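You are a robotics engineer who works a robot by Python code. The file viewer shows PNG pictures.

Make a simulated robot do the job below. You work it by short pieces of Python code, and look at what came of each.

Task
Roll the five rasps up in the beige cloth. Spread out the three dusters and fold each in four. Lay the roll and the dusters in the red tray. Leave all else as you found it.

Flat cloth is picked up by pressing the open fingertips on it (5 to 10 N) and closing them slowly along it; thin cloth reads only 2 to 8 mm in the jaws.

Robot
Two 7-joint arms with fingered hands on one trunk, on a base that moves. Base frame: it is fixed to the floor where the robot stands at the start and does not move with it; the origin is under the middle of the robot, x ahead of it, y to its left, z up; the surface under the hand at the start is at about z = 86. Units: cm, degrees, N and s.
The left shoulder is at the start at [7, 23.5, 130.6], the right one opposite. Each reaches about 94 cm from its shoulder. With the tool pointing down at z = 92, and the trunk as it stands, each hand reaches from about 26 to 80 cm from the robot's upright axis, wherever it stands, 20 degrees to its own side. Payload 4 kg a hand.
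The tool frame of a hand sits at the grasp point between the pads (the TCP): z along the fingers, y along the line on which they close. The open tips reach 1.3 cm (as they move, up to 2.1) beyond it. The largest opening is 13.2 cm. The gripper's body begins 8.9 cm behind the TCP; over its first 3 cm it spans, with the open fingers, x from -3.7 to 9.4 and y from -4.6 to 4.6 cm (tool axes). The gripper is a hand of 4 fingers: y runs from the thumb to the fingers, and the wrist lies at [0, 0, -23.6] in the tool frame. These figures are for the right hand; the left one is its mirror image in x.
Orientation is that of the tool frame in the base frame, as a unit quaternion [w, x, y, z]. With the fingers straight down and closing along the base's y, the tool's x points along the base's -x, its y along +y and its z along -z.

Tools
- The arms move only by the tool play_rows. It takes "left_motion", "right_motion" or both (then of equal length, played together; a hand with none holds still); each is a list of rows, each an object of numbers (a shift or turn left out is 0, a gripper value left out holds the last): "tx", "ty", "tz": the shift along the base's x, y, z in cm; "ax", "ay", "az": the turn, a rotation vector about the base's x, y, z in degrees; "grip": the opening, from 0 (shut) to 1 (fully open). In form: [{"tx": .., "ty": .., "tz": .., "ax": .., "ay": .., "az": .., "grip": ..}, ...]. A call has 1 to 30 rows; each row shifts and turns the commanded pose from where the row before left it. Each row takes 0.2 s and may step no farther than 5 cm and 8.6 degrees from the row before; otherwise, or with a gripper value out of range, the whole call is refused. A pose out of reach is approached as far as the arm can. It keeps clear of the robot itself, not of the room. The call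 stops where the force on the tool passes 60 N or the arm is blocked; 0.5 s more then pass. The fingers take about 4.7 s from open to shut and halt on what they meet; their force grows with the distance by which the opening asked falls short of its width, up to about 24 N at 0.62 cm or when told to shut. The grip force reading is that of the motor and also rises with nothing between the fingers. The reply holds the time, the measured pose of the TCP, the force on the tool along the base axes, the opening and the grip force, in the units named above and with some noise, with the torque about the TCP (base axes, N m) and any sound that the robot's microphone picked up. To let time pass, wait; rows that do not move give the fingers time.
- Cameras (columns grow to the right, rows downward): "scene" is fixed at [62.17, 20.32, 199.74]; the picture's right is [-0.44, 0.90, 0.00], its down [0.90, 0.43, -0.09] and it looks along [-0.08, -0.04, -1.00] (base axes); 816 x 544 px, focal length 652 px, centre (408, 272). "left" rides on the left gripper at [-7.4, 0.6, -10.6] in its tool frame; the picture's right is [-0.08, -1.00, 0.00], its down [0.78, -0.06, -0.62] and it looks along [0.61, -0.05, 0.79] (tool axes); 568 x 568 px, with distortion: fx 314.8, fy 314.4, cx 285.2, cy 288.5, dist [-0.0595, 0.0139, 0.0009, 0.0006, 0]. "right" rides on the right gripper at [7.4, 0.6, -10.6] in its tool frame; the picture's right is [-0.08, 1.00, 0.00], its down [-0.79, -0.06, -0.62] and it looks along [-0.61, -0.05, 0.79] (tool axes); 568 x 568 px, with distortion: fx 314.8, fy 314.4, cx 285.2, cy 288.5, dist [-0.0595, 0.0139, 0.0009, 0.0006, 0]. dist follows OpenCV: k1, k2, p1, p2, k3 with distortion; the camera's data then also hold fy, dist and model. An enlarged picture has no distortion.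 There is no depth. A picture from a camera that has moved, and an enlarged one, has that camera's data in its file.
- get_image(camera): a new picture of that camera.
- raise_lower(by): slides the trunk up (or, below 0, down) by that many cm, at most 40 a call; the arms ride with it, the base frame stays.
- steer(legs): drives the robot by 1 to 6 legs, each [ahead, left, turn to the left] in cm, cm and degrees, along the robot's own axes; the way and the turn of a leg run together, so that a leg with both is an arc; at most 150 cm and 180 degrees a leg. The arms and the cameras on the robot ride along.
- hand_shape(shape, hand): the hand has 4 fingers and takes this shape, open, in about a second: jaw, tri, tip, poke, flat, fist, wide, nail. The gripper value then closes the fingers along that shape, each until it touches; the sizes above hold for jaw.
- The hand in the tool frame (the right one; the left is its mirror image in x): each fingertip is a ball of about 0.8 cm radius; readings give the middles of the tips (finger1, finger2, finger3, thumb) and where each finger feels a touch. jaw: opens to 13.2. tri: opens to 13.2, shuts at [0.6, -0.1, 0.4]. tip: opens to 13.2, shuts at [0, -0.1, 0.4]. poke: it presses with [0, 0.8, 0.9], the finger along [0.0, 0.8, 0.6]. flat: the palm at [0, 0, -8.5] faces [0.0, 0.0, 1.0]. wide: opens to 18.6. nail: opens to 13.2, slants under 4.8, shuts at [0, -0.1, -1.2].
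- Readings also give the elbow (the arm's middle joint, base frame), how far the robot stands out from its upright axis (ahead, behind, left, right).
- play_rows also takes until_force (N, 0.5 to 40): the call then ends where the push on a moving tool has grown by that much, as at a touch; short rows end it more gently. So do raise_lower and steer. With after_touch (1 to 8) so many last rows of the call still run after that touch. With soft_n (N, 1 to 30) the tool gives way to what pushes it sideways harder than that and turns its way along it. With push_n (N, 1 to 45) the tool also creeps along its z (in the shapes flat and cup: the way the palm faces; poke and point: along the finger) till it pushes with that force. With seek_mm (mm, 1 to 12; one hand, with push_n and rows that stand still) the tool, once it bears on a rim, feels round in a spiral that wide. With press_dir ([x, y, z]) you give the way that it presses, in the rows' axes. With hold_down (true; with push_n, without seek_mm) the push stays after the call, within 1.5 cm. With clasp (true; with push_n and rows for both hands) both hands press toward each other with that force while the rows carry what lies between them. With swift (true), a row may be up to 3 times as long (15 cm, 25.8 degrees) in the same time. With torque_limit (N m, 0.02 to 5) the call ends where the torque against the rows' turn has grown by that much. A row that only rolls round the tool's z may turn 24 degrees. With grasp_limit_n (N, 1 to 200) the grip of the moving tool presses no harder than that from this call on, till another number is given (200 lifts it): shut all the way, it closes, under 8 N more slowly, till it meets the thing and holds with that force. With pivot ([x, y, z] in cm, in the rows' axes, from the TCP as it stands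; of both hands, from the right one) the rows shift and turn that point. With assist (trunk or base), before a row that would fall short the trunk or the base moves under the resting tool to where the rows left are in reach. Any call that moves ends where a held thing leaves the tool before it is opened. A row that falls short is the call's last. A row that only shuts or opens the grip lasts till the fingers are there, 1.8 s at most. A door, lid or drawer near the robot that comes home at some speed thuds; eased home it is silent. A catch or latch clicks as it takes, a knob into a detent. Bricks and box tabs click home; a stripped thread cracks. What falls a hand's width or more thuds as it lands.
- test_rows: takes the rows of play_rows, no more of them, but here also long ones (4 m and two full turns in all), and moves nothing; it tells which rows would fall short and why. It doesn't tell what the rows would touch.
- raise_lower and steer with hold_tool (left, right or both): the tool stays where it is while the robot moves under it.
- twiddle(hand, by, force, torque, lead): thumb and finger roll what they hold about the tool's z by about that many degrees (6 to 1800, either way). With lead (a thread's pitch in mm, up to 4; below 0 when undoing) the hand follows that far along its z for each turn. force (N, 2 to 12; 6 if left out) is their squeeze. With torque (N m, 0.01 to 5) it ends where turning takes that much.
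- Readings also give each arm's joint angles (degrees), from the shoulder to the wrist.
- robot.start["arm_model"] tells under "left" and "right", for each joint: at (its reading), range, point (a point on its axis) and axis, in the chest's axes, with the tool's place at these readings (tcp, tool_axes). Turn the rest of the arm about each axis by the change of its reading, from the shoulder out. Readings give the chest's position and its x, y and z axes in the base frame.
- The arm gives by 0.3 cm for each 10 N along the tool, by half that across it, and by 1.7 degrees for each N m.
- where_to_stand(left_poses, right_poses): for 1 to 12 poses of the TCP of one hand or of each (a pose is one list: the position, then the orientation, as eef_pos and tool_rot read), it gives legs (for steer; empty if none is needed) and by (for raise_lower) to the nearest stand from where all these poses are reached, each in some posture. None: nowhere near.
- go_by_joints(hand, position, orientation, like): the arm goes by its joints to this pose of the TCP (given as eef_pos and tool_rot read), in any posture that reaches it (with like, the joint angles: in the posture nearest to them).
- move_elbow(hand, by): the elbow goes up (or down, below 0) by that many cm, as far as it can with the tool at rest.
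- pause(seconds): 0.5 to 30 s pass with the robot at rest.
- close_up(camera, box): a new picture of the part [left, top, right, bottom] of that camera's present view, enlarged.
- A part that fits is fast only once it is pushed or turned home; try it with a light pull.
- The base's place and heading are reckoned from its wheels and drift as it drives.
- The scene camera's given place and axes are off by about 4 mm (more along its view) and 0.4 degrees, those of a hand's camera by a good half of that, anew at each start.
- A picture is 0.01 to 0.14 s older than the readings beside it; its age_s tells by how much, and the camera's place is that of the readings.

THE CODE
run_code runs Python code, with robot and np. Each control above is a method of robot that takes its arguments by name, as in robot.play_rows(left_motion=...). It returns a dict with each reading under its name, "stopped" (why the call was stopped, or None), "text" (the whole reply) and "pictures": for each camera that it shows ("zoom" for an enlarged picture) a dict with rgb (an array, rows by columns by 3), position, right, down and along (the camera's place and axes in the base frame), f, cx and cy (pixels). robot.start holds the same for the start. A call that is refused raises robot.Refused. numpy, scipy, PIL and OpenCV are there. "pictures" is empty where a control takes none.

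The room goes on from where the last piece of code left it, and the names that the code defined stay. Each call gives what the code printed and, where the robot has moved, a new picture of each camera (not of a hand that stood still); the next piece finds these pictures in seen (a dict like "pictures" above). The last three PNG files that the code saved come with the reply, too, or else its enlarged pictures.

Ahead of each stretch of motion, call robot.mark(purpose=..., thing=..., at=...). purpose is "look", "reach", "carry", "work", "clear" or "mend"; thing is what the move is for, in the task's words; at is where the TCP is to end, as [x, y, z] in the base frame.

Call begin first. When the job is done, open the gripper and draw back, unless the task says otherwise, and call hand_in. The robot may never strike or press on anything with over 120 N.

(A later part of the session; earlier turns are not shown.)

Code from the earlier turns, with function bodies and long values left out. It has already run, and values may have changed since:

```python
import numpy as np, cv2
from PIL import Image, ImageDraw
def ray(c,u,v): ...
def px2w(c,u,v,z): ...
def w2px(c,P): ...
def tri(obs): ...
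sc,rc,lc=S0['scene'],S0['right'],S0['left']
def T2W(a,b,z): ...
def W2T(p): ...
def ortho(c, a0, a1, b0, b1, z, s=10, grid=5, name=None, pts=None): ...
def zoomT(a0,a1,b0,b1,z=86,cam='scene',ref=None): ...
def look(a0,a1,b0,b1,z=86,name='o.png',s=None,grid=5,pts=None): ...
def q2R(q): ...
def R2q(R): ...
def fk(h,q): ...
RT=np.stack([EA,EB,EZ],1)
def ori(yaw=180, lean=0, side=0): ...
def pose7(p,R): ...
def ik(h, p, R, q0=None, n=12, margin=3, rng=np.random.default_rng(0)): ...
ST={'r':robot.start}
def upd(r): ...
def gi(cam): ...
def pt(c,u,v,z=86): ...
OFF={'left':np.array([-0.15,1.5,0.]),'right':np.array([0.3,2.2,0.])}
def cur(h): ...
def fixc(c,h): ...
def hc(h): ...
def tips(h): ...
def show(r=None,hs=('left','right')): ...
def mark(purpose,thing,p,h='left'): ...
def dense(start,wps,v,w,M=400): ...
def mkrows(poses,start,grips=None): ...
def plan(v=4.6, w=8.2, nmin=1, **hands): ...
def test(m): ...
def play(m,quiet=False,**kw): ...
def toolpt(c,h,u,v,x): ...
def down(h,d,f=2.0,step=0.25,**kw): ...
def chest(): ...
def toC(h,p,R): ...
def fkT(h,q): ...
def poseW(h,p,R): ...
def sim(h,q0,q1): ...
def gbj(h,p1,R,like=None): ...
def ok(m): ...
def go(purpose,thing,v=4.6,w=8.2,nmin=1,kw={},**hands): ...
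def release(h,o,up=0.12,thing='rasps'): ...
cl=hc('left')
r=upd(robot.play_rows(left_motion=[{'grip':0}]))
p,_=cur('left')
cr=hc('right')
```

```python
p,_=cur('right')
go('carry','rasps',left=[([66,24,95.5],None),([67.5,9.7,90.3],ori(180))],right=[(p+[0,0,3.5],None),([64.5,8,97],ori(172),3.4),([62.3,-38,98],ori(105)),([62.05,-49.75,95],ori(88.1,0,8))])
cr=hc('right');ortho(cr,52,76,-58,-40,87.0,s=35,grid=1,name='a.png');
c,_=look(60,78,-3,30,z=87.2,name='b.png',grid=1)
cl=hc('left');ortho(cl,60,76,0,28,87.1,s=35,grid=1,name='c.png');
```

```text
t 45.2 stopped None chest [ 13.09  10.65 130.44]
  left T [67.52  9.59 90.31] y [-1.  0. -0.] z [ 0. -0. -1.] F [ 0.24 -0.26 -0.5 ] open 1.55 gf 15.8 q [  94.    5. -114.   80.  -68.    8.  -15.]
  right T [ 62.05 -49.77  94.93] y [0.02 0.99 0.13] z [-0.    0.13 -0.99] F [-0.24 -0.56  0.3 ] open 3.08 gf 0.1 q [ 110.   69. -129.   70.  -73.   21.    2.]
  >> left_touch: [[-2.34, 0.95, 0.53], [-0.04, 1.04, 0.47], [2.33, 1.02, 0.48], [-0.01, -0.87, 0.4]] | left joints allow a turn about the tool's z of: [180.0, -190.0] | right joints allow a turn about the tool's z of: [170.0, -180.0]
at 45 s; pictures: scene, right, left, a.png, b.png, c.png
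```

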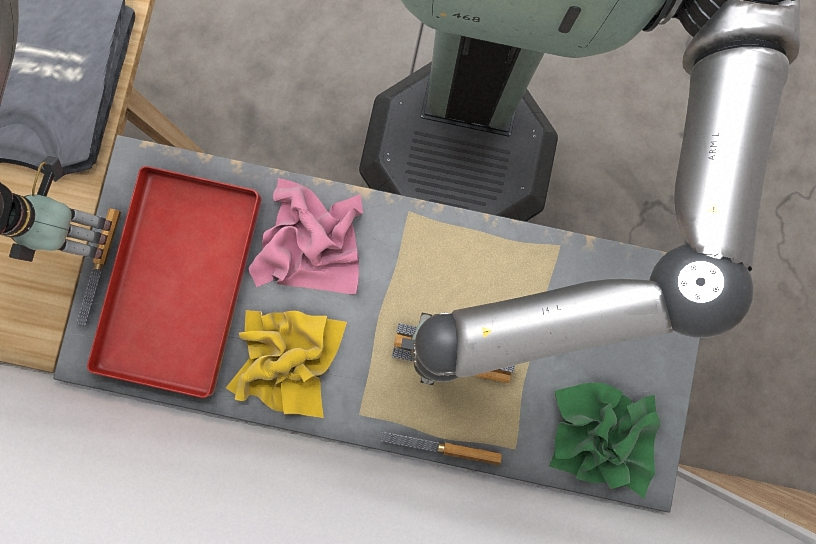

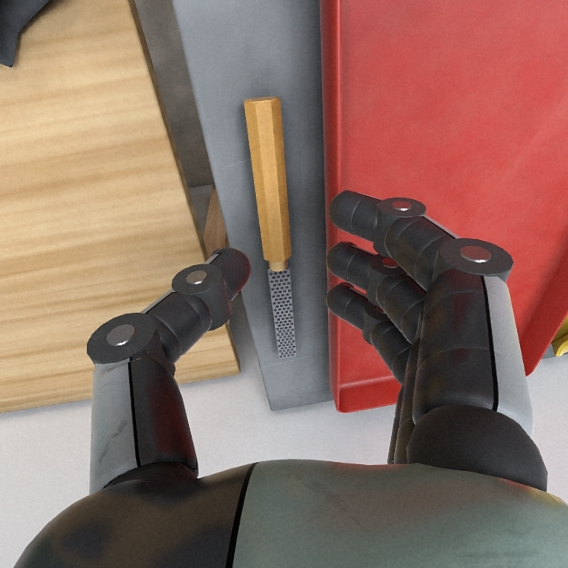

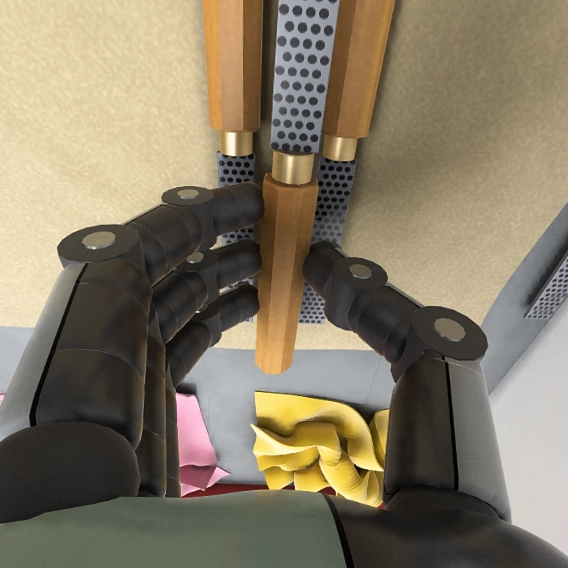

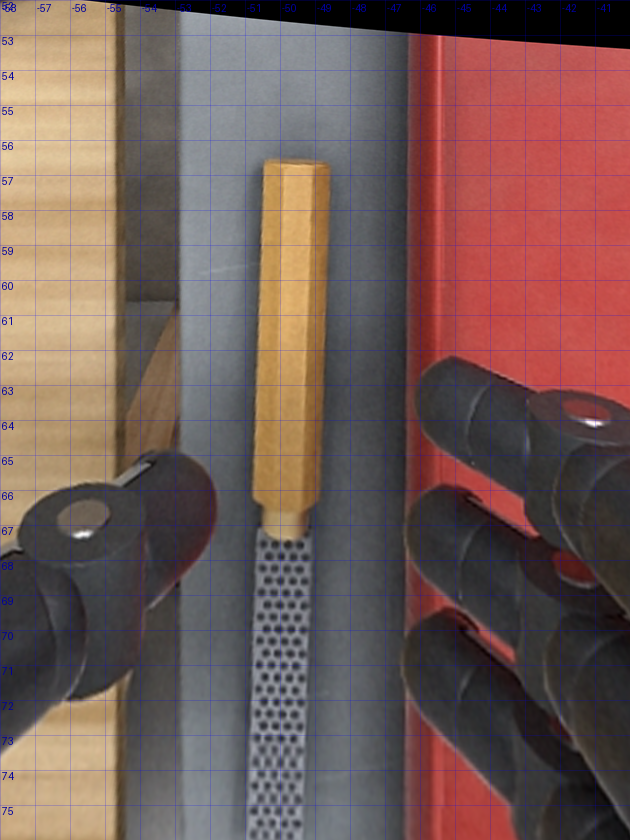

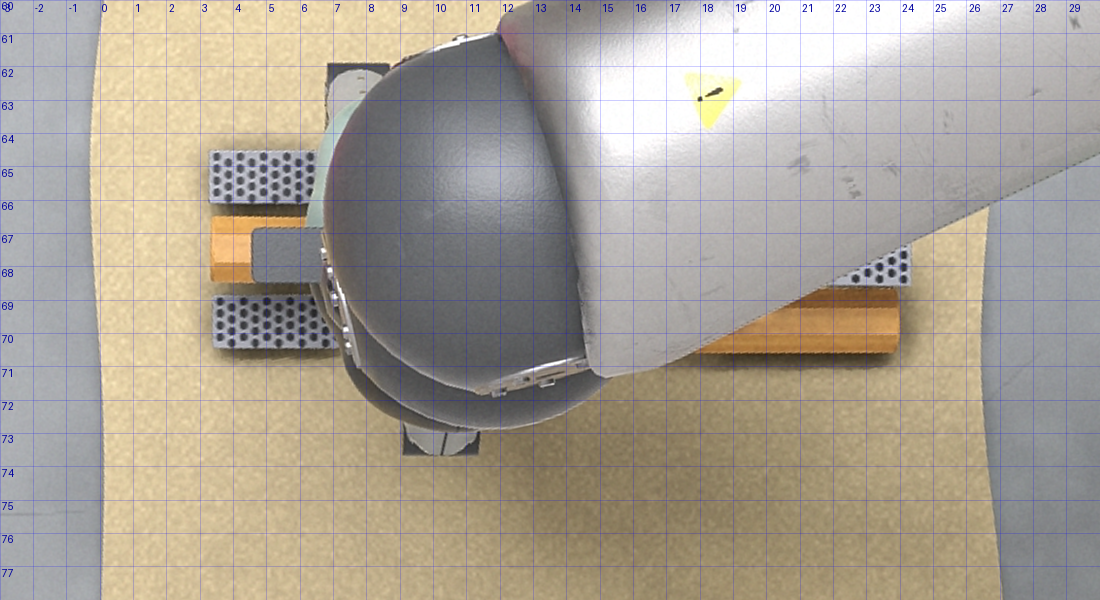

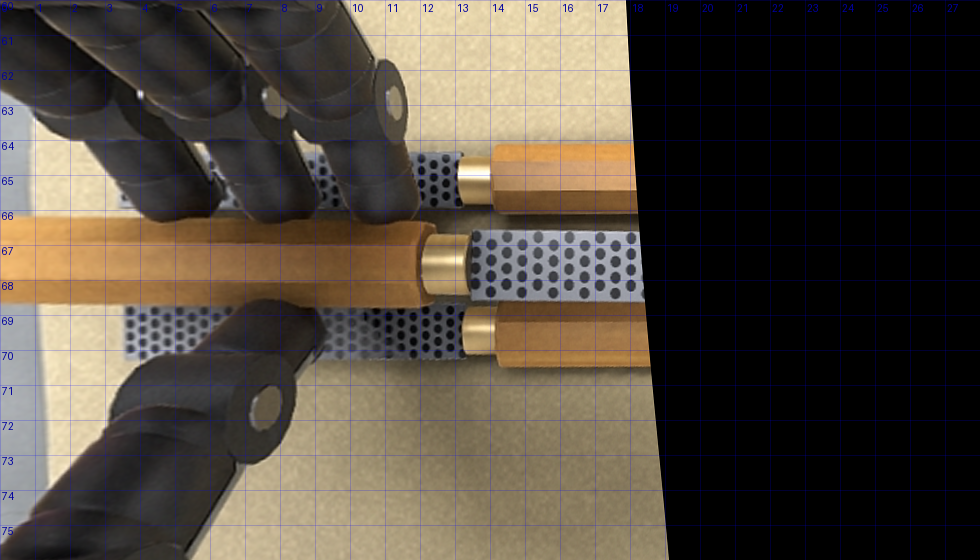

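```python
OFF['right']=np.array([0.5,2.2,0.35])
go('carry','rasps',v=2,left=[([67.35,9.6,88.4],ori(180.8))],right=[([62.05,-51.0,91.5],ori(88.2,0,18),3.3),([62.05,-50.15,88.6],ori(88.2,0,18),3.3)])
release('left',2.6,up=0)
cr=hc('right');ortho(cr,52,76,-58,-40,87.0,s=35,grid=1,name='a.png');print(tips('right'))
```

```text
t 47.3 stopped None chest [ 13.12  10.63 130.44]
  left T [67.38  9.62 88.41] y [-1.   -0.02  0.  ] z [-0.    0.01 -1.  ] F [-0.1   0.02 -0.8 ] open 1.55 gf 15.7 q [  92.    4. -114.   79.  -67.    7.  -14.]
  right T [ 62.06 -50.11  88.65] y [0.04 0.95 0.31] z [-0.    0.31 -0.95] F [ 0.17 -0.14  0.8 ] open 3.11 gf 0.1 q [  94.   61. -128.   51.  -65.   41.   -4.]
  >> left_touch: [[-2.29, 0.89, 0.48], [-0.02, 1.04, 0.45], [2.23, 1.02, 0.5], [-0.03, -0.9, 0.43]] | left joints allow a turn about the tool's z of: [180.0, -190.0] | right joints allow a turn about the tool's z of: [190.0, -180.0]
t 48.6 stopped None chest [ 13.12  10.62 130.44]
  left T [67.39  9.63 88.44] y [-1.   -0.02  0.  ] z [-0.    0.01 -1.  ] F [ 0.15 -0.24 -0.1 ] open 2.52 gf 0.0 q [  93.    4. -114.   79.  -67.    7.  -14.]
  >> left_mean force: [0.14, 0.0, -0.37] | right_mean force: [0.22, -0.15, 0.85] | left joints allow a turn about the tool's z of: [180.0, -190.0]
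[[ 59.84 -47.6   88.96]
 [ 62.13 -47.65  88.78]
 [ 64.45 -47.69  88.82]
 [ 61.99 -52.42  87.47]]
at 49 s; pictures: scene, right, left, a.png
```

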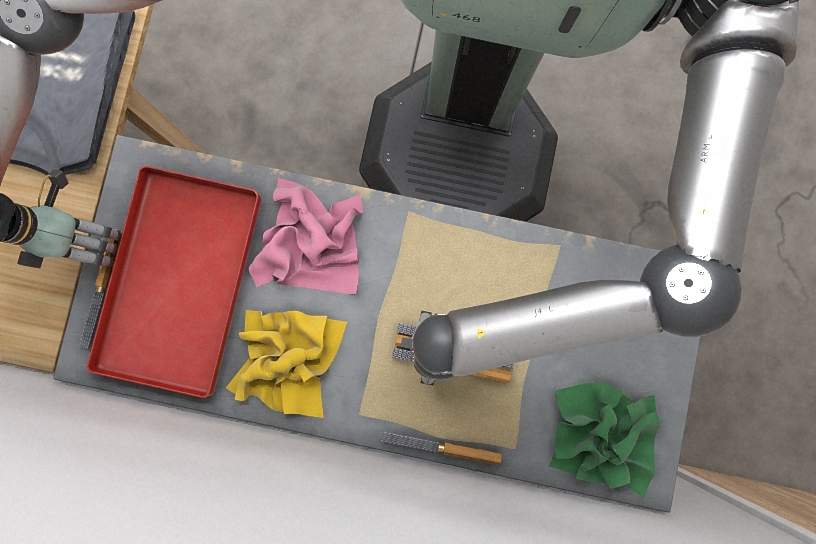

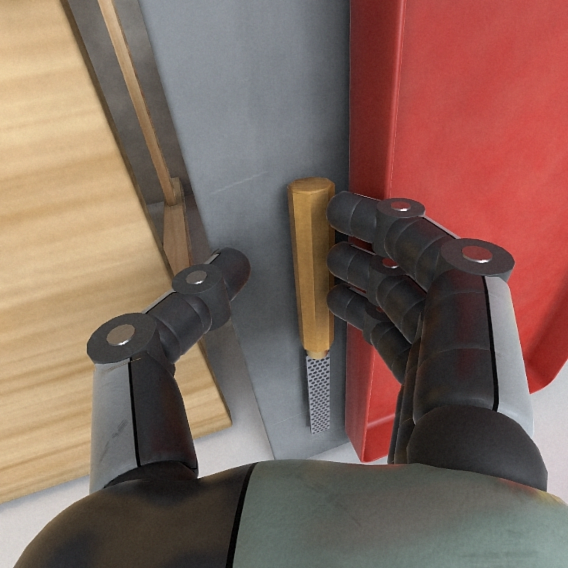

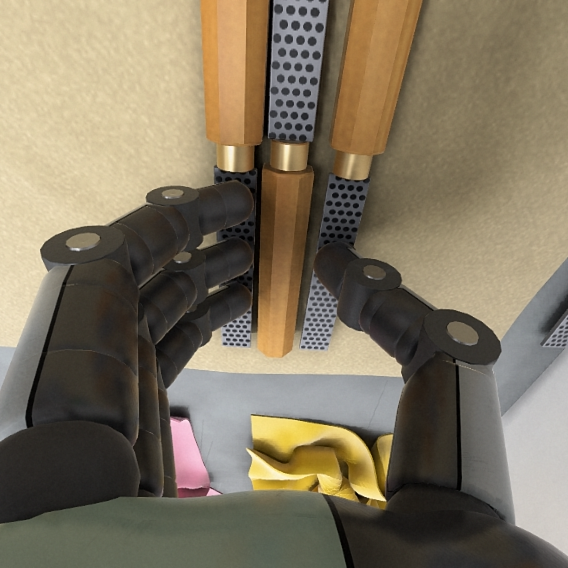

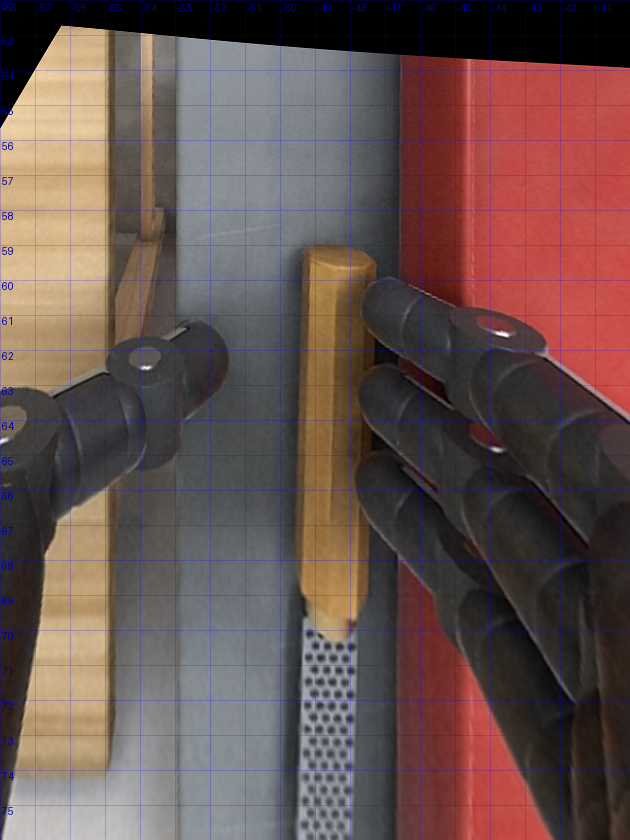

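```python
s2=gi('scene')
a=ortho(sc,35,90,-75,-20,86,s=10);b=ortho(s2,35,90,-75,-20,86,s=10);Image.fromarray(np.hstack([a,b])).save('b.png')
go('reach','rasps',v=2,right=[([65.4,-49.85,88.5],ori(88.6,0,18))])
down('right',0.8,f=1.5,step=0.16)
cr=hc('right');ortho(cr,55,79,-58,-40,87.0,s=35,grid=1,name='a.png');print(tips('right'))
```

```text
t 49.7 stopped None chest [ 13.14  10.65 130.49]
  right T [ 65.48 -49.93  88.5 ] y [0.03 0.95 0.31] z [ 0.    0.31 -0.95] F [ 0.39 -0.09  0.5 ] open 3.11 gf 0.0 q [  88.   52. -129.   36.  -65.   49.   -8.]
  >> right joints allow a turn about the tool's z of: [190.0, -180.0]
t 50.8 stopped stopped in row 3 (right hand): the force on the tool changed by as much as was asked; the commanded pose now lies on the row's line, as far along as the tool got chest [ 13.13  10.61 130.49]
  right T [ 65.47 -49.91  88.28] y [0.03 0.95 0.32] z [ 0.    0.32 -0.95] F [-0.08 -2.04  0.9 ] open 3.09 gf 0.0 q [  88.   52. -130.   36.  -65.   50.   -8.]
  >> right_touch: [[2.25, 3.8, 0.21], [0.03, 3.95, 0.2], -, -] | right joints allow a turn about the tool's z of: [190.0, -180.0] | stopped in row 3 (right hand): the force on the tool changed by as much as was asked; the commanded pose now lies on the row's line, as far along as the tool got
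[[ 63.25 -47.41  88.6 ]
 [ 65.53 -47.44  88.43]
 [ 67.85 -47.5   88.46]
 [ 65.44 -52.2   87.08]]
at 51 s; pictures: scene, right, b.png, a.png
```

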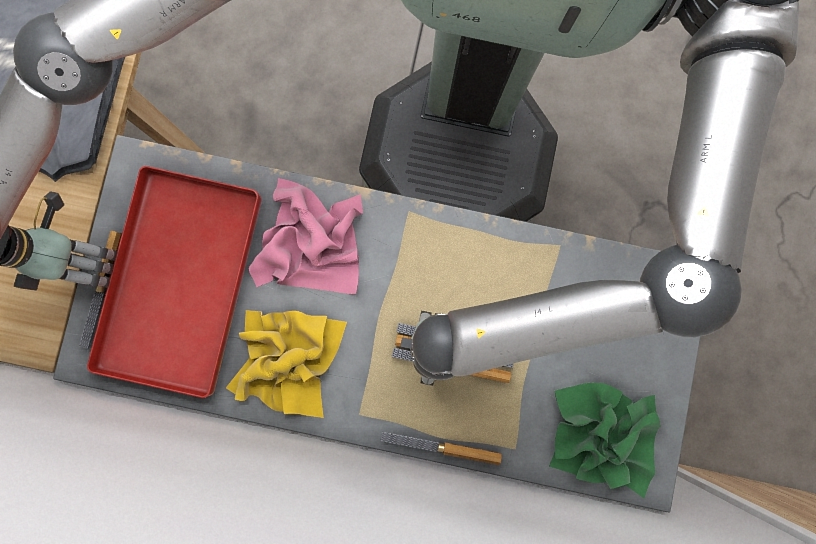

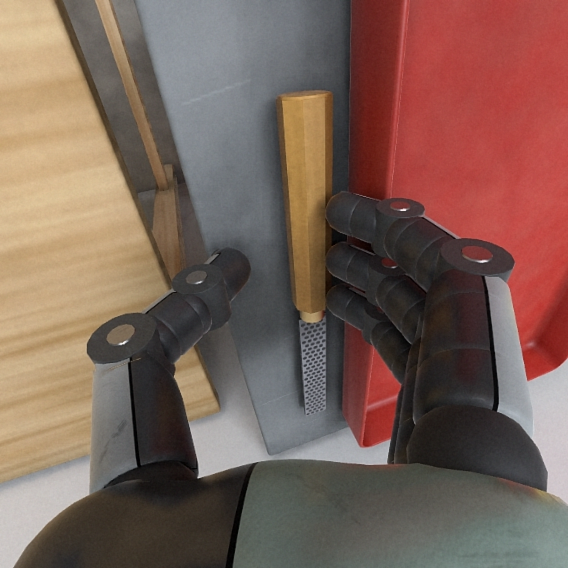

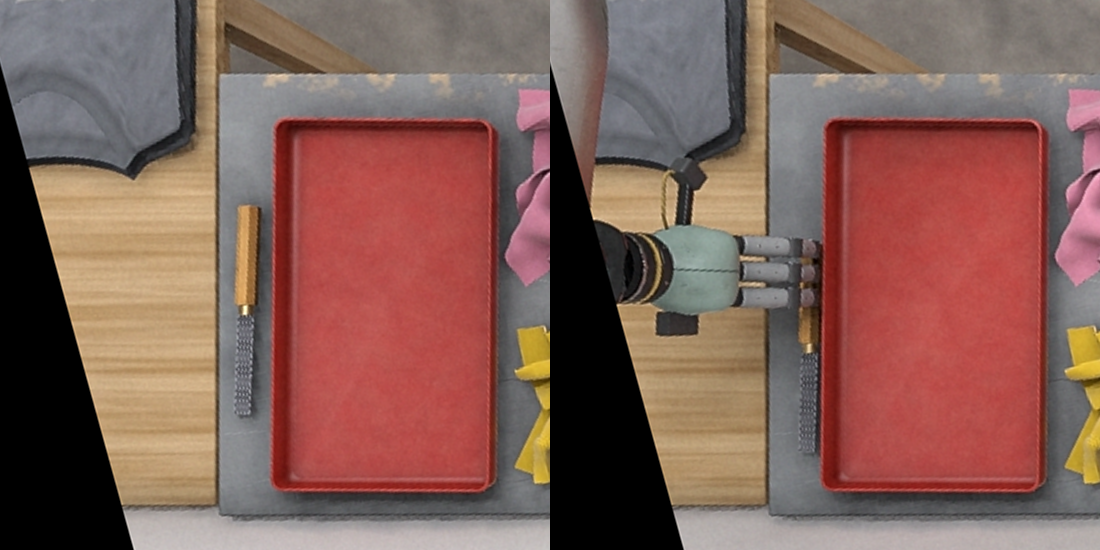

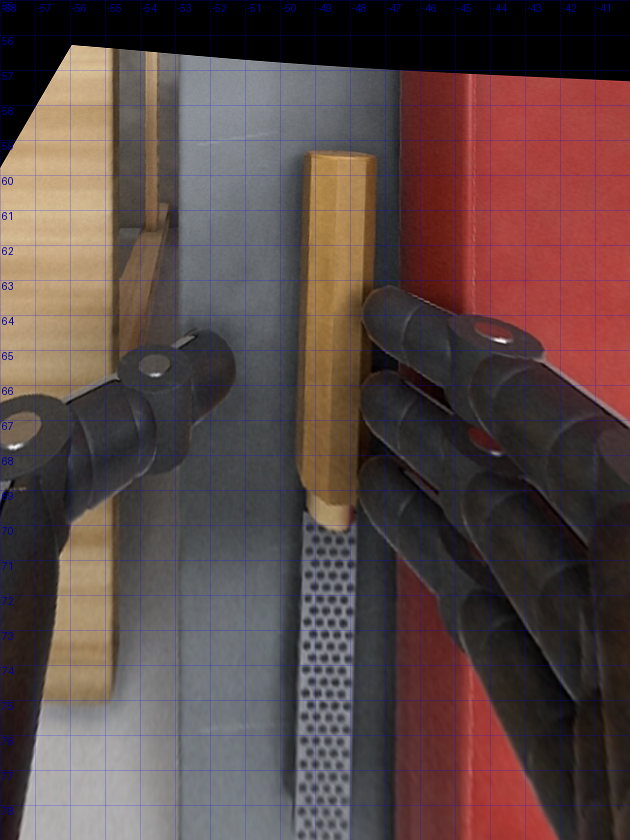

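```python
mark('reach','rasps',[65.47,-50.0,87.8],'right')
d=RT@np.array([0,-0.05,-0.12])
r=upd(robot.play_rows(right_motion=[{'grip':2.4/13.2}]+[dict(tx=d[0],ty=d[1],tz=d[2],grip=0)]*4+[{'grip':0}]));show(r,['right']);print(tips('right'))
```

```text
t 52.6 stopped None chest [ 13.05  10.83 130.5 ]
  right T [ 65.48 -49.86  88.19] y [0.02 0.95 0.32] z [ 0.01  0.32 -0.95] F [-0.7   2.23  9.6 ] open 2.16 gf 4.7 q [  88.   51. -130.   35.  -64.   51.   -8.]
  >> right_touch: [[2.28, 1.53, 1.01], [0.06, 1.5, 0.97], [-2.27, 1.36, 0.93], -] | right joints allow a turn about the tool's z of: [190.0, -180.0]
[[ 63.16 -47.86  88.32]
 [ 65.54 -47.89  88.48]
 [ 67.79 -47.91  88.35]
 [ 65.43 -51.28  87.46]]
at 53 s; pictures: scene, right
```

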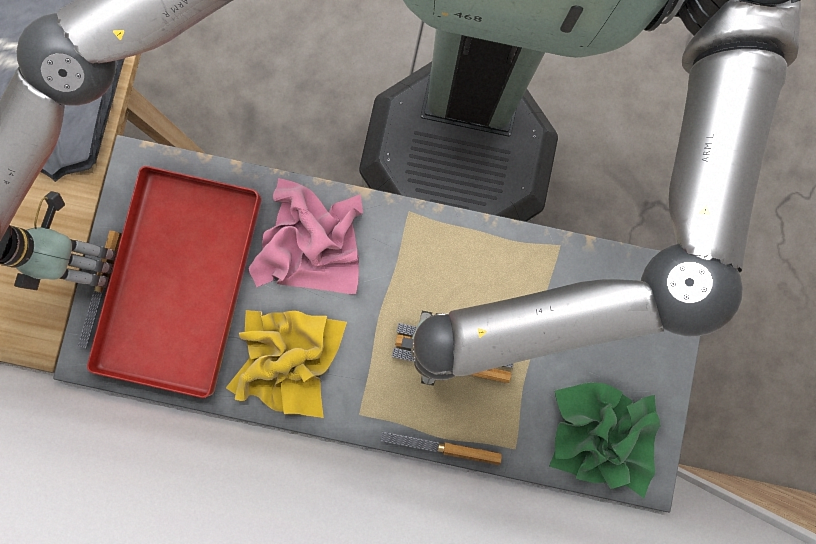

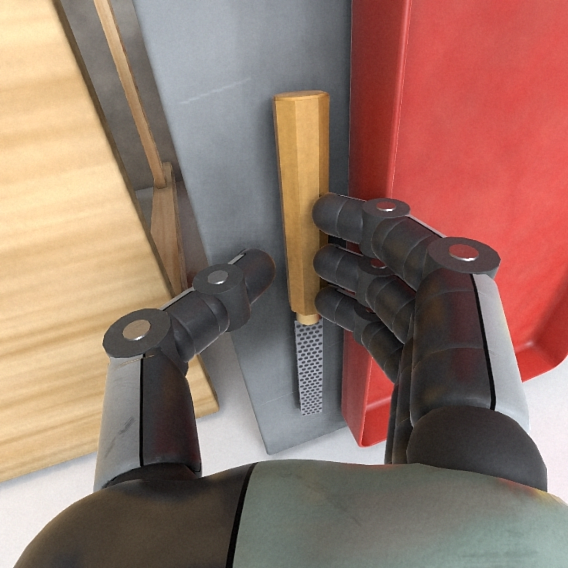

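```python
def rel(h,ds,grips=None,**kw):
    rows=[]
    for i,d in enumerate(ds):
        w=RT@np.array(d,float);row=dict(tx=float(w[0]),ty=float(w[1]),tz=float(w[2]))
        if grips is not None and grips[i] is not None: row['grip']=grips[i]/13.2
        rows.append(row)
    r=upd(robot.play_rows(**{h+'_motion':rows},**kw));show(r,[h]);return r
mark('work','rasps',[65.47,-51.3,88.15],'right')
rel('right',[[0,-0.15,0.15],[0,-0.3,0.05],[0,-0.35,0],[0,-0.3,0],[0,-0.15,0]],[2.3]*5)
cr=hc('right');ortho(cr,55,79,-58,-40,87.0,s=35,grid=1,name='a.png');print(tips('right'))
```

```text
t 54.3 stopped None chest [ 13.02  10.83 130.5 ]
  right T [ 65.45 -51.25  88.44] y [0.02 0.95 0.32] z [ 0.01  0.32 -0.95] F [-2.12  1.85 10.6 ] open 2.24 gf 0.1 q [  86.   49. -136.   29.  -62.   58.   -8.]
  >> right_touch: [[2.3, 1.88, 1.37], [-0.11, 2.0, 1.41], [-2.44, 1.87, 1.44], -] | right joints allow a turn about the tool's z of: [180.0, -180.0]
[[ 63.17 -49.19  88.58]
 [ 65.51 -49.2   88.61]
 [ 67.79 -49.29  88.58]
 [ 65.35 -53.16  87.39]]
at 54 s; pictures: scene, right, a.png
```

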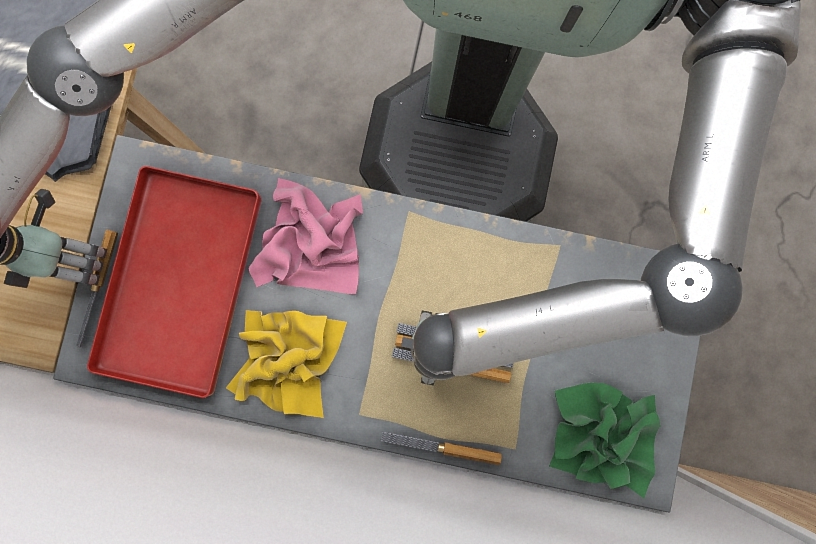

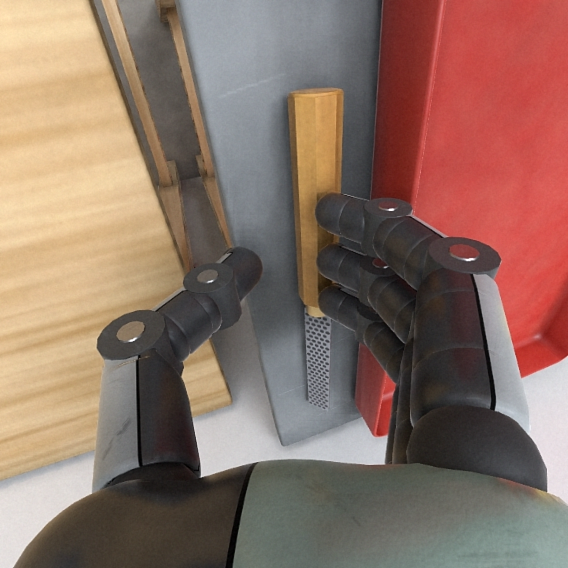

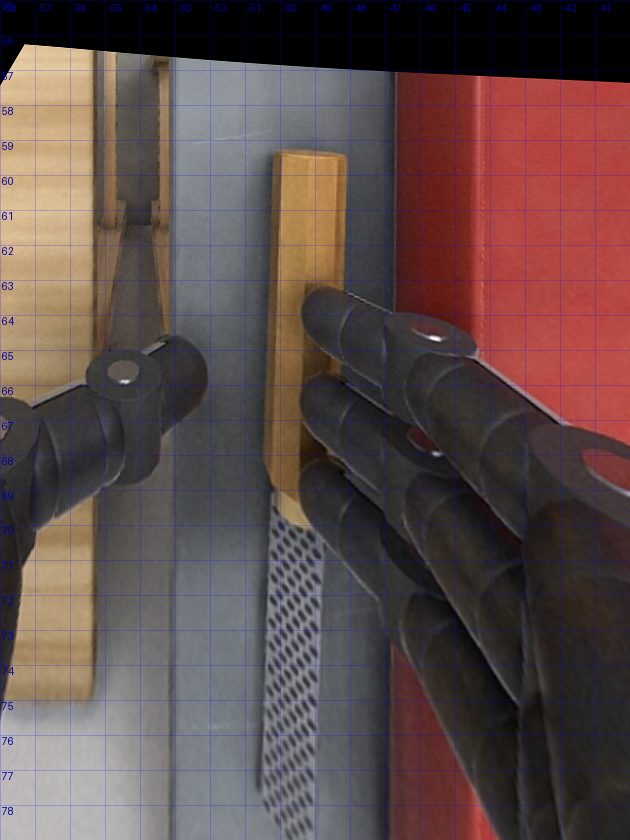

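```python
mark('reach','rasps',[65.4,-49.62,87.9],'right')
rel('right',[[0,0.1,0.55],[0,0.7,0.1],[0,0.6,-0.1],[0,0.15,-0.25]],[2.4]*4)
p,_=cur('right');print(tips('right'))
rel('right',[[0,(-49.62-p[1])/4,(87.85-p[2])/4]]*4,until_force=2.5)
print(tips('right'))
cr=hc('right');ortho(cr,55,79,-58,-40,87.0,s=35,grid=1,name='a.png');
```

```text
t 56.2 stopped None chest [ 13.16  10.63 130.49]
  right T [ 65.43 -49.76  88.3 ] y [0.02 0.95 0.31] z [ 0.    0.31 -0.95] F [0.12 0.07 0.2 ] open 2.19 gf 0.1 q [  88.   53. -128.   37.  -66.   48.   -8.]
  >> right joints allow a turn about the tool's z of: [190.0, -180.0]
[[ 63.14 -47.69  88.43]
 [ 65.49 -47.7   88.45]
 [ 67.79 -47.71  88.29]
 [ 65.32 -51.67  87.27]]
t 57.6 stopped stopped in row 4 (right hand): the force on the tool changed by as much as was asked; the commanded pose now lies on the row's line, as far along as the tool got chest [ 13.15  10.64 130.49]
  right T [ 65.44 -49.77  88.03] y [0.02 0.95 0.31] z [ 0.    0.31 -0.95] F [-0.41 -0.42  0.2 ] open 2.23 gf 0.1 q [  88.   52. -128.   36.  -65.   48.   -8.]
  >> right joints allow a turn about the tool's z of: [190.0, -180.0] | stopped in row 4 (right hand): the force on the tool changed by as much as was asked; the commanded pose now lies on the row's line, as far along as the tool got
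[[ 63.16 -47.7   88.17]
 [ 65.5  -47.71  88.18]
 [ 67.8  -47.72  88.02]
 [ 65.33 -51.68  86.99]]
at 58 s; pictures: scene, right, a.png
```

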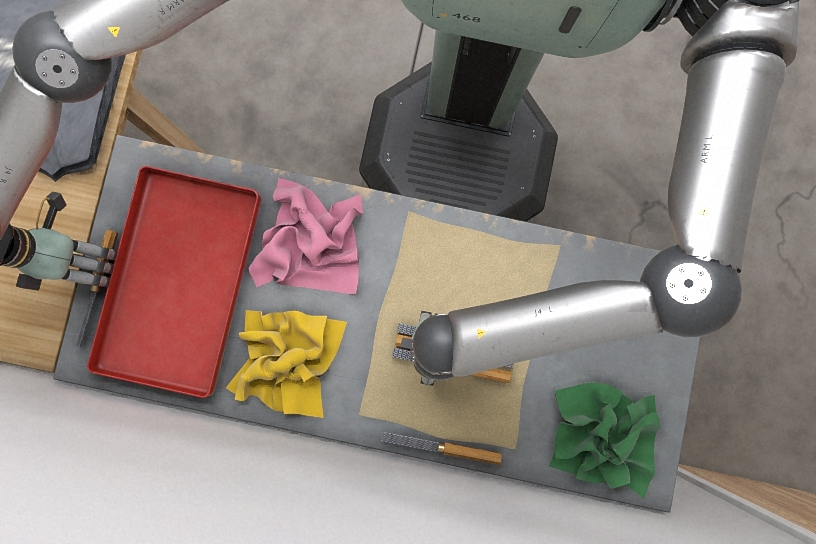

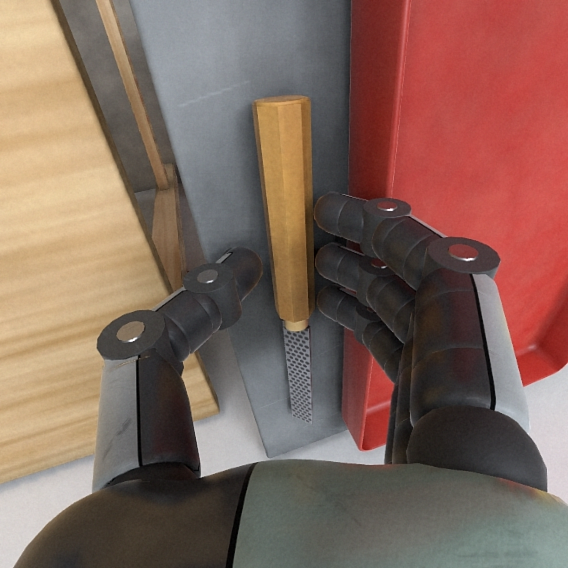

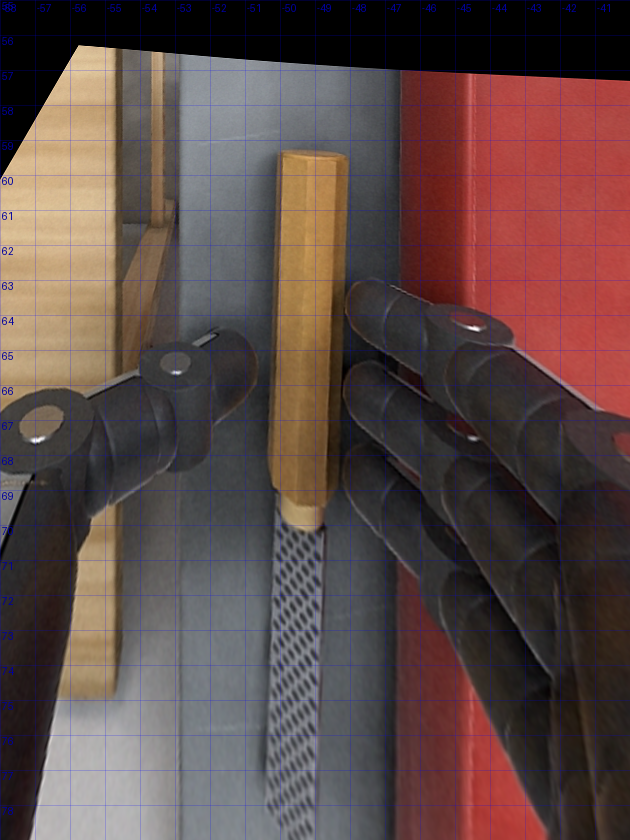

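```python
mark('reach','rasps',[65.4,-49.62,87.85],'right')
rel('right',[[0,0.1,-0.15],[0,0,0]],[0,0]);print(tips('right'))
p,R=cur('right')
if ST['r']['right_grasp_force']>10:
    go('carry','rasps',v=2.5,right=[(p+[0,-0.6,2.5],None),(p+[-1,0,7],None)])
```

```text
t 58.5 stopped None chest [ 13.13  10.65 130.49]
  right T [ 65.37 -49.58  87.92] y [0.02 0.95 0.31] z [ 0.    0.31 -0.95] F [-0.41 -0.    1.9 ] open 1.16 gf 16.4 q [  88.   53. -128.   37.  -65.   47.   -8.]
  >> right_touch: [[2.29, 0.89, 0.81], [0.04, 0.88, 0.73], [-2.35, 0.92, 0.82], [-0.1, -0.69, 0.6]] | right joints allow a turn about the tool's z of: [190.0, -180.0]
[[ 63.08 -47.87  87.95]
 [ 65.4  -48.01  87.91]
 [ 67.69 -48.06  87.93]
 [ 65.34 -50.78  87.28]]
t 59.6 stopped stopped in row 4 (right hand): the held thing left the tool; the commanded pose is now the measured one chest [ 13.07  10.68 130.49]
  right T [ 65.04 -50.06  92.63] y [0.02 0.95 0.31] z [ 0.    0.31 -0.95] F [-0.7  -0.34  0.5 ] open 0.0 gf 0.9 q [  95.   55. -129.   41.  -72.   46.  -10.]
  >> right joints allow a turn about the tool's z of: [190.0, -170.0] | stopped in row 4 (right hand): the held thing left the tool; the commanded pose is now the measured one
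at 60 s; pictures: scene, right
```

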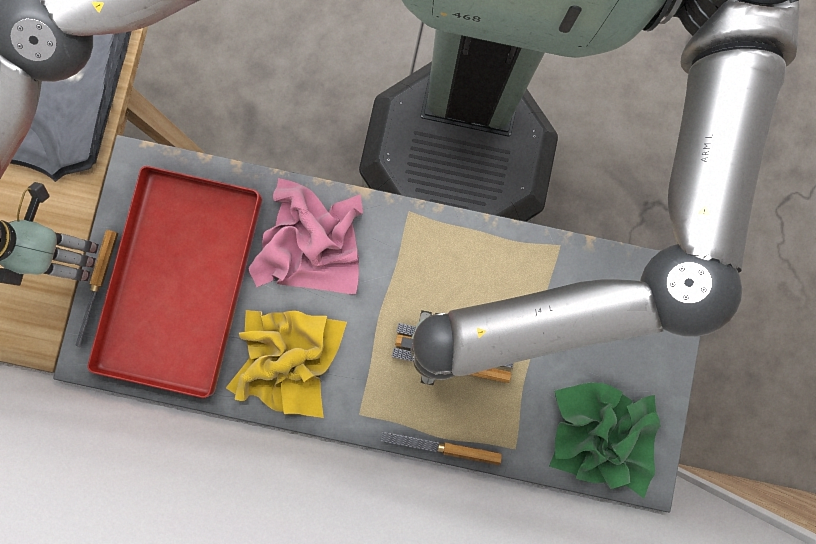

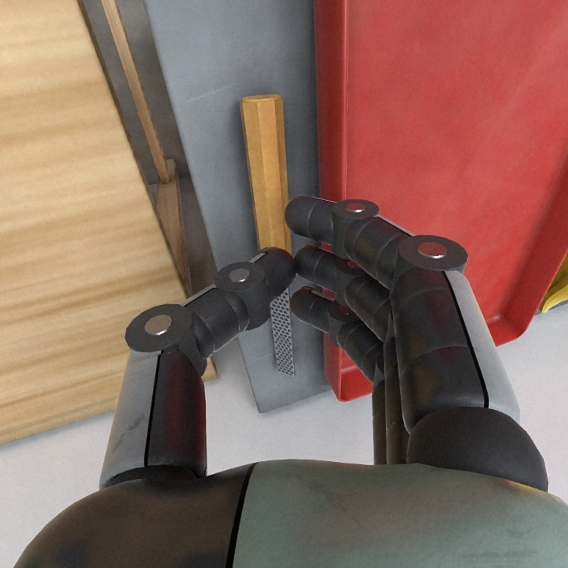

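```python
cr=hc('right');ortho(cr,55,82,-58,-40,87.05,s=32,grid=1,name='a.png')
c,_=look(55,84,-56,-42,z=87,name='b.png',grid=1)
```

```text
at 60 s; pictures: a.png, b.png
```

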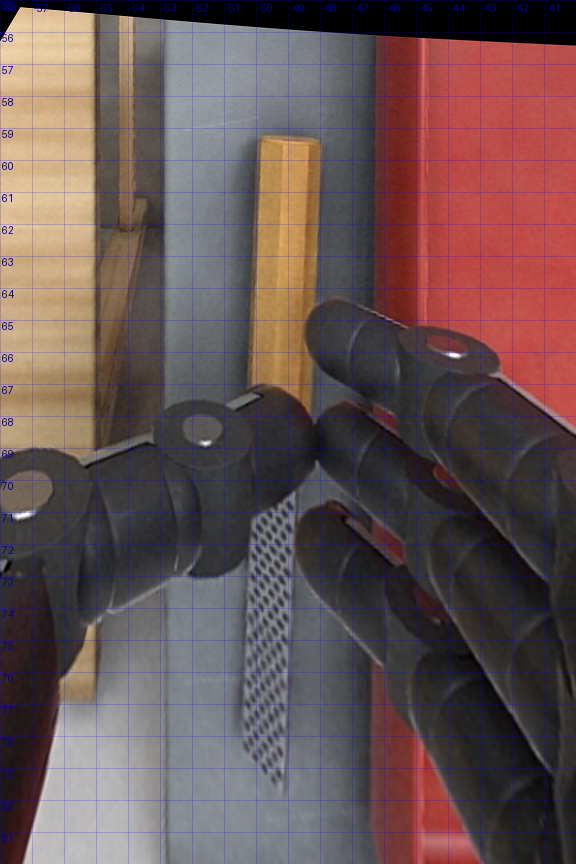

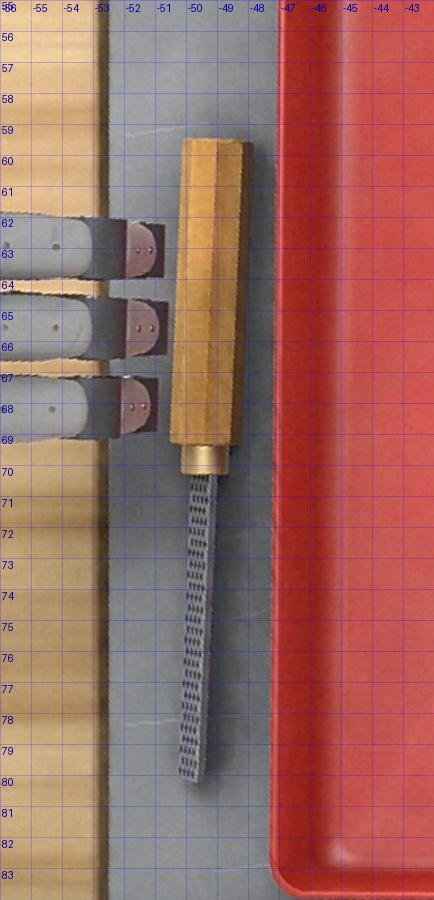

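```python
go('mend','rasps',v=2,nmin=6,right=[([65.4,-50.0,90],None,2.45),([65.4,-49.72,88.05],ori(88,0,18),2.45)])
rel('right',[[0,0.08,-0.08],[0,0,0]],[0,0],grasp_limit_n=5)
mark('mend','rasps',[65.4,-51.0,87.95],'right')
rel('right',[[0,-0.25,0],[0,-0.45,0],[0,-0.45,0],[0,-0.25,0]])
cr=hc('right');ortho(cr,55,82,-58,-40,87.05,s=32,grid=1,name='a.png');print(tips('right'))
```

```text
t 61.2 stopped None chest [ 13.14  10.64 130.51]
  right T [ 65.53 -49.75  87.99] y [0.03 0.95 0.31] z [ 0.    0.31 -0.95] F [-0.24 -0.15  0.5 ] open 2.5 gf 0.0 q [  87.   52. -128.   36.  -66.   48.   -8.]
  >> right_touch: [[2.27, 3.79, -0.09], -, -, -] | right joints allow a turn about the tool's z of: [190.0, -180.0]
t 62.0 stopped None chest [ 13.13  10.68 130.51]
  right T [ 65.5  -49.63  88.01] y [0.03 0.95 0.31] z [ 0.    0.31 -0.95] F [-0.12  0.34  2.1 ] open 1.1 gf 3.7 q [  87.   52. -128.   36.  -66.   48.   -8.]
  >> right_touch: [[2.24, 0.75, 0.9], [-0.02, 0.76, 0.88], [-2.33, 0.78, 0.85], [0.09, -0.86, 0.55]] | right joints allow a turn about the tool's z of: [190.0, -180.0]
t 63.3 stopped None chest [ 13.13  10.68 130.51]
  right T [ 65.52 -51.02  88.02] y [0.03 0.95 0.31] z [ 0.    0.31 -0.95] F [-0.52  1.26  2.7 ] open 1.04 gf 4.8 q [  86.   49. -133.   30.  -64.   54.   -8.]
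  >> right_touch: [[2.26, 0.84, 0.9], [-0.02, 0.82, 0.92], [-2.27, 0.75, 0.93], [-0.03, -0.65, 0.66]] | right joints allow a turn about the tool's z of: [190.0, -180.0]
[[ 63.25 -49.4   87.92]
 [ 65.53 -49.53  87.84]
 [ 67.81 -49.67  87.82]
 [ 65.45 -52.31  87.22]]
at 63 s; pictures: scene, right, a.png
```

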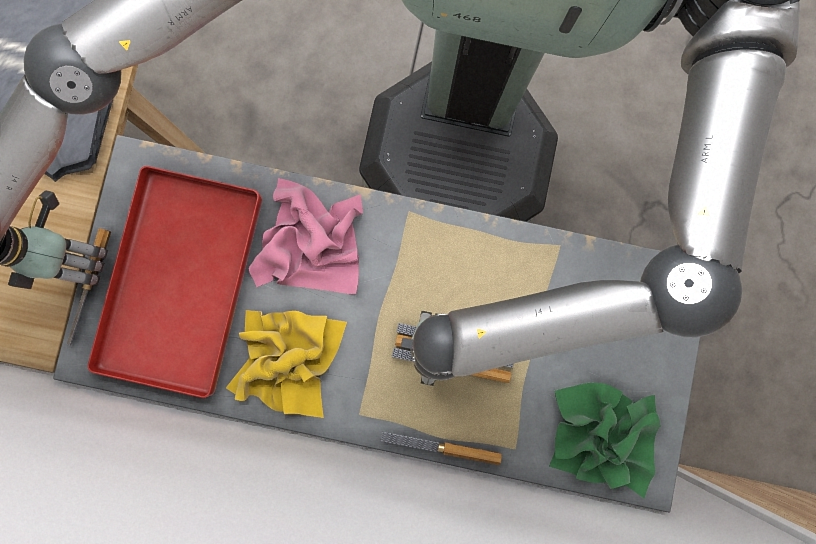

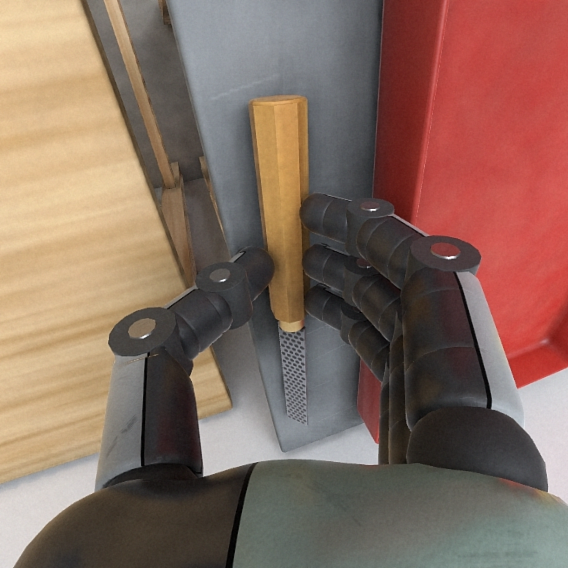

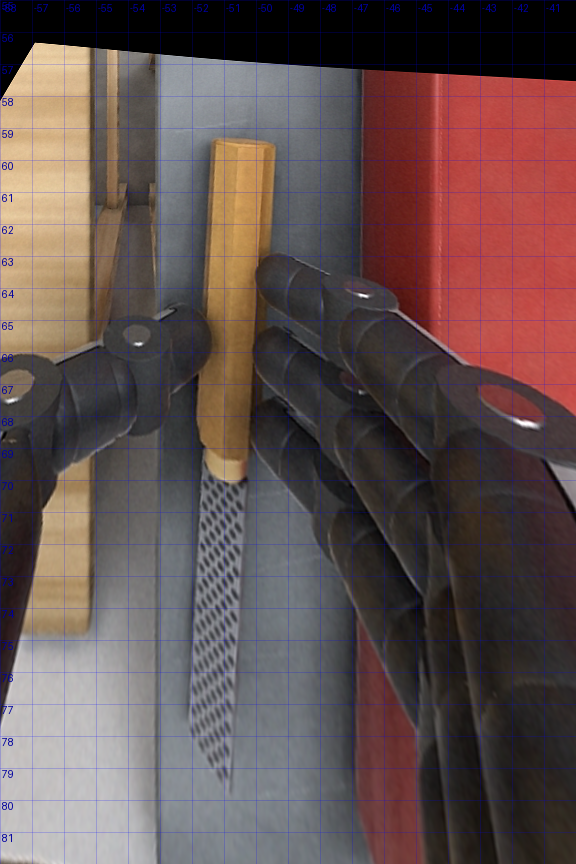

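```python
mark('mend','rasps',[65.5,-50.85,87.45],'right')
r=upd(robot.play_rows(right_motion=[{'grip':2.4/13.2}],grasp_limit_n=16))
go('mend','rasps',v=0.5,w=4,right=[([65.5,-50.8,87.5],ori(86.8,0,4))])
rel('right',[[0,0,0]],[0]);print(tips('right'))
```

```text
t 66.9 stopped None chest [ 13.11  10.65 130.51]
  right T [ 65.42 -50.79  87.51] y [0.05 1.   0.07] z [-0.    0.07 -1.  ] F [-1.21 -0.74  1.4 ] open 2.45 gf 0.1 q [  91.   59. -120.   54.  -66.   21.    2.]
  >> right_touch: [[2.25, 4.71, -1.52], -, -, [0.11, -2.4, 1.42]] | right joints allow a turn about the tool's z of: [180.0, -180.0]
t 68.6 stopped None chest [ 13.13  10.62 130.51]
  right T [ 65.49 -50.83  87.46] y [0.05 1.   0.07] z [-0.    0.07 -1.  ] F [-0.5  -1.22  0.7 ] open 1.46 gf 16.3 q [  91.   59. -120.   54.  -66.   21.    2.]
  >> left_mean force: [-0.45, -0.07, 0.15] | right_mean force: [-0.65, -0.75, 1.33] | right_touch: [[2.31, 0.53, 0.37], [0.0, 0.44, 0.54], [-2.26, 0.32, 0.45], [-0.11, -1.58, 0.49]] | right joints allow a turn about the tool's z of: [180.0, -180.0]
[[ 63.28 -49.61  87.06]
 [ 65.53 -49.77  87.04]
 [ 67.86 -50.01  86.97]
 [ 65.38 -53.01  87.05]]
at 69 s; pictures: scene, right
```

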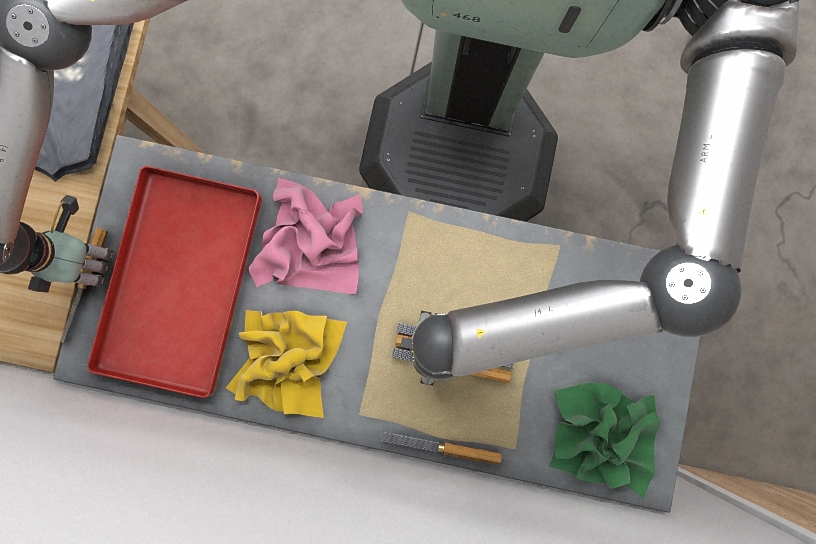

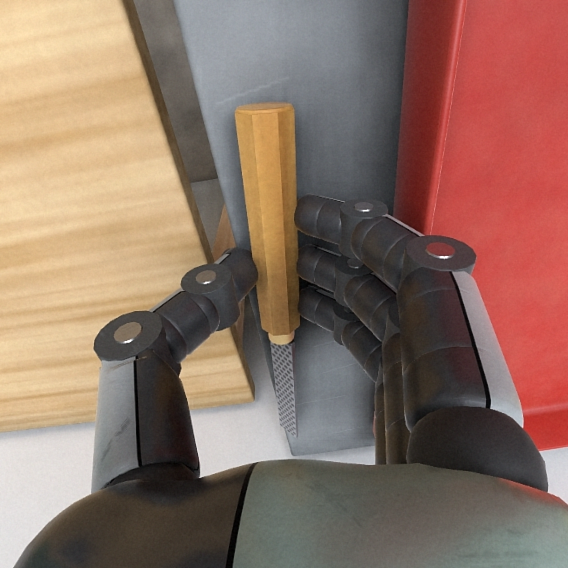

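```python
p,_=cur('right');pl,_=cur('left')
go('carry','rasps',right=[(p+[0,-0.2,3],None),(p+[0,2,8.5],ori(92,0,2)),([64,-20,99],ori(135,10)),([64.5,-2,96],ori(180,28))],left=[(pl+[0,0,3],None),([75,15,94],ori(181,18),2.3),([81.6,18.9,91.5],ori(181.3,27),2.3)])
cl=hc('left');ortho(cl,74,92,0,30,86.95,s=35,grid=1,name='a.png')
c,_=look(58,90,-3,30,z=87,name='b.png',grid=1)
```

```text
t 73.3 stopped None chest [ 13.15  10.89 130.49]
  right T [64.54 -2.02 96.03] y [-0.88  0.   -0.47] z [ 0.47 -0.   -0.88] F [-0.19  0.05 -0.4 ] open 1.45 gf 16.1 q [ 101.   27. -114.  121.  -70.  -29.    3.]
  left T [81.52 18.95 91.52] y [-0.89 -0.02 -0.46] z [ 0.46  0.   -0.89] F [ 0.05 -0.22  0.1 ] open 2.33 gf 0.1 q [  96.   17. -119.   83.  -52.  -16.  -23.]
  >> right_touch: [[2.36, 0.46, 0.45], [-0.01, 0.37, 0.54], [-2.28, 0.31, 0.45], [-0.06, -1.54, 0.39]] | left joints allow a turn about the tool's z of: [160.0, -360.0] | right joints allow a turn about the tool's z of: [170.0, -180.0]
at 73 s; pictures: scene, right, left, a.png, b.png
```

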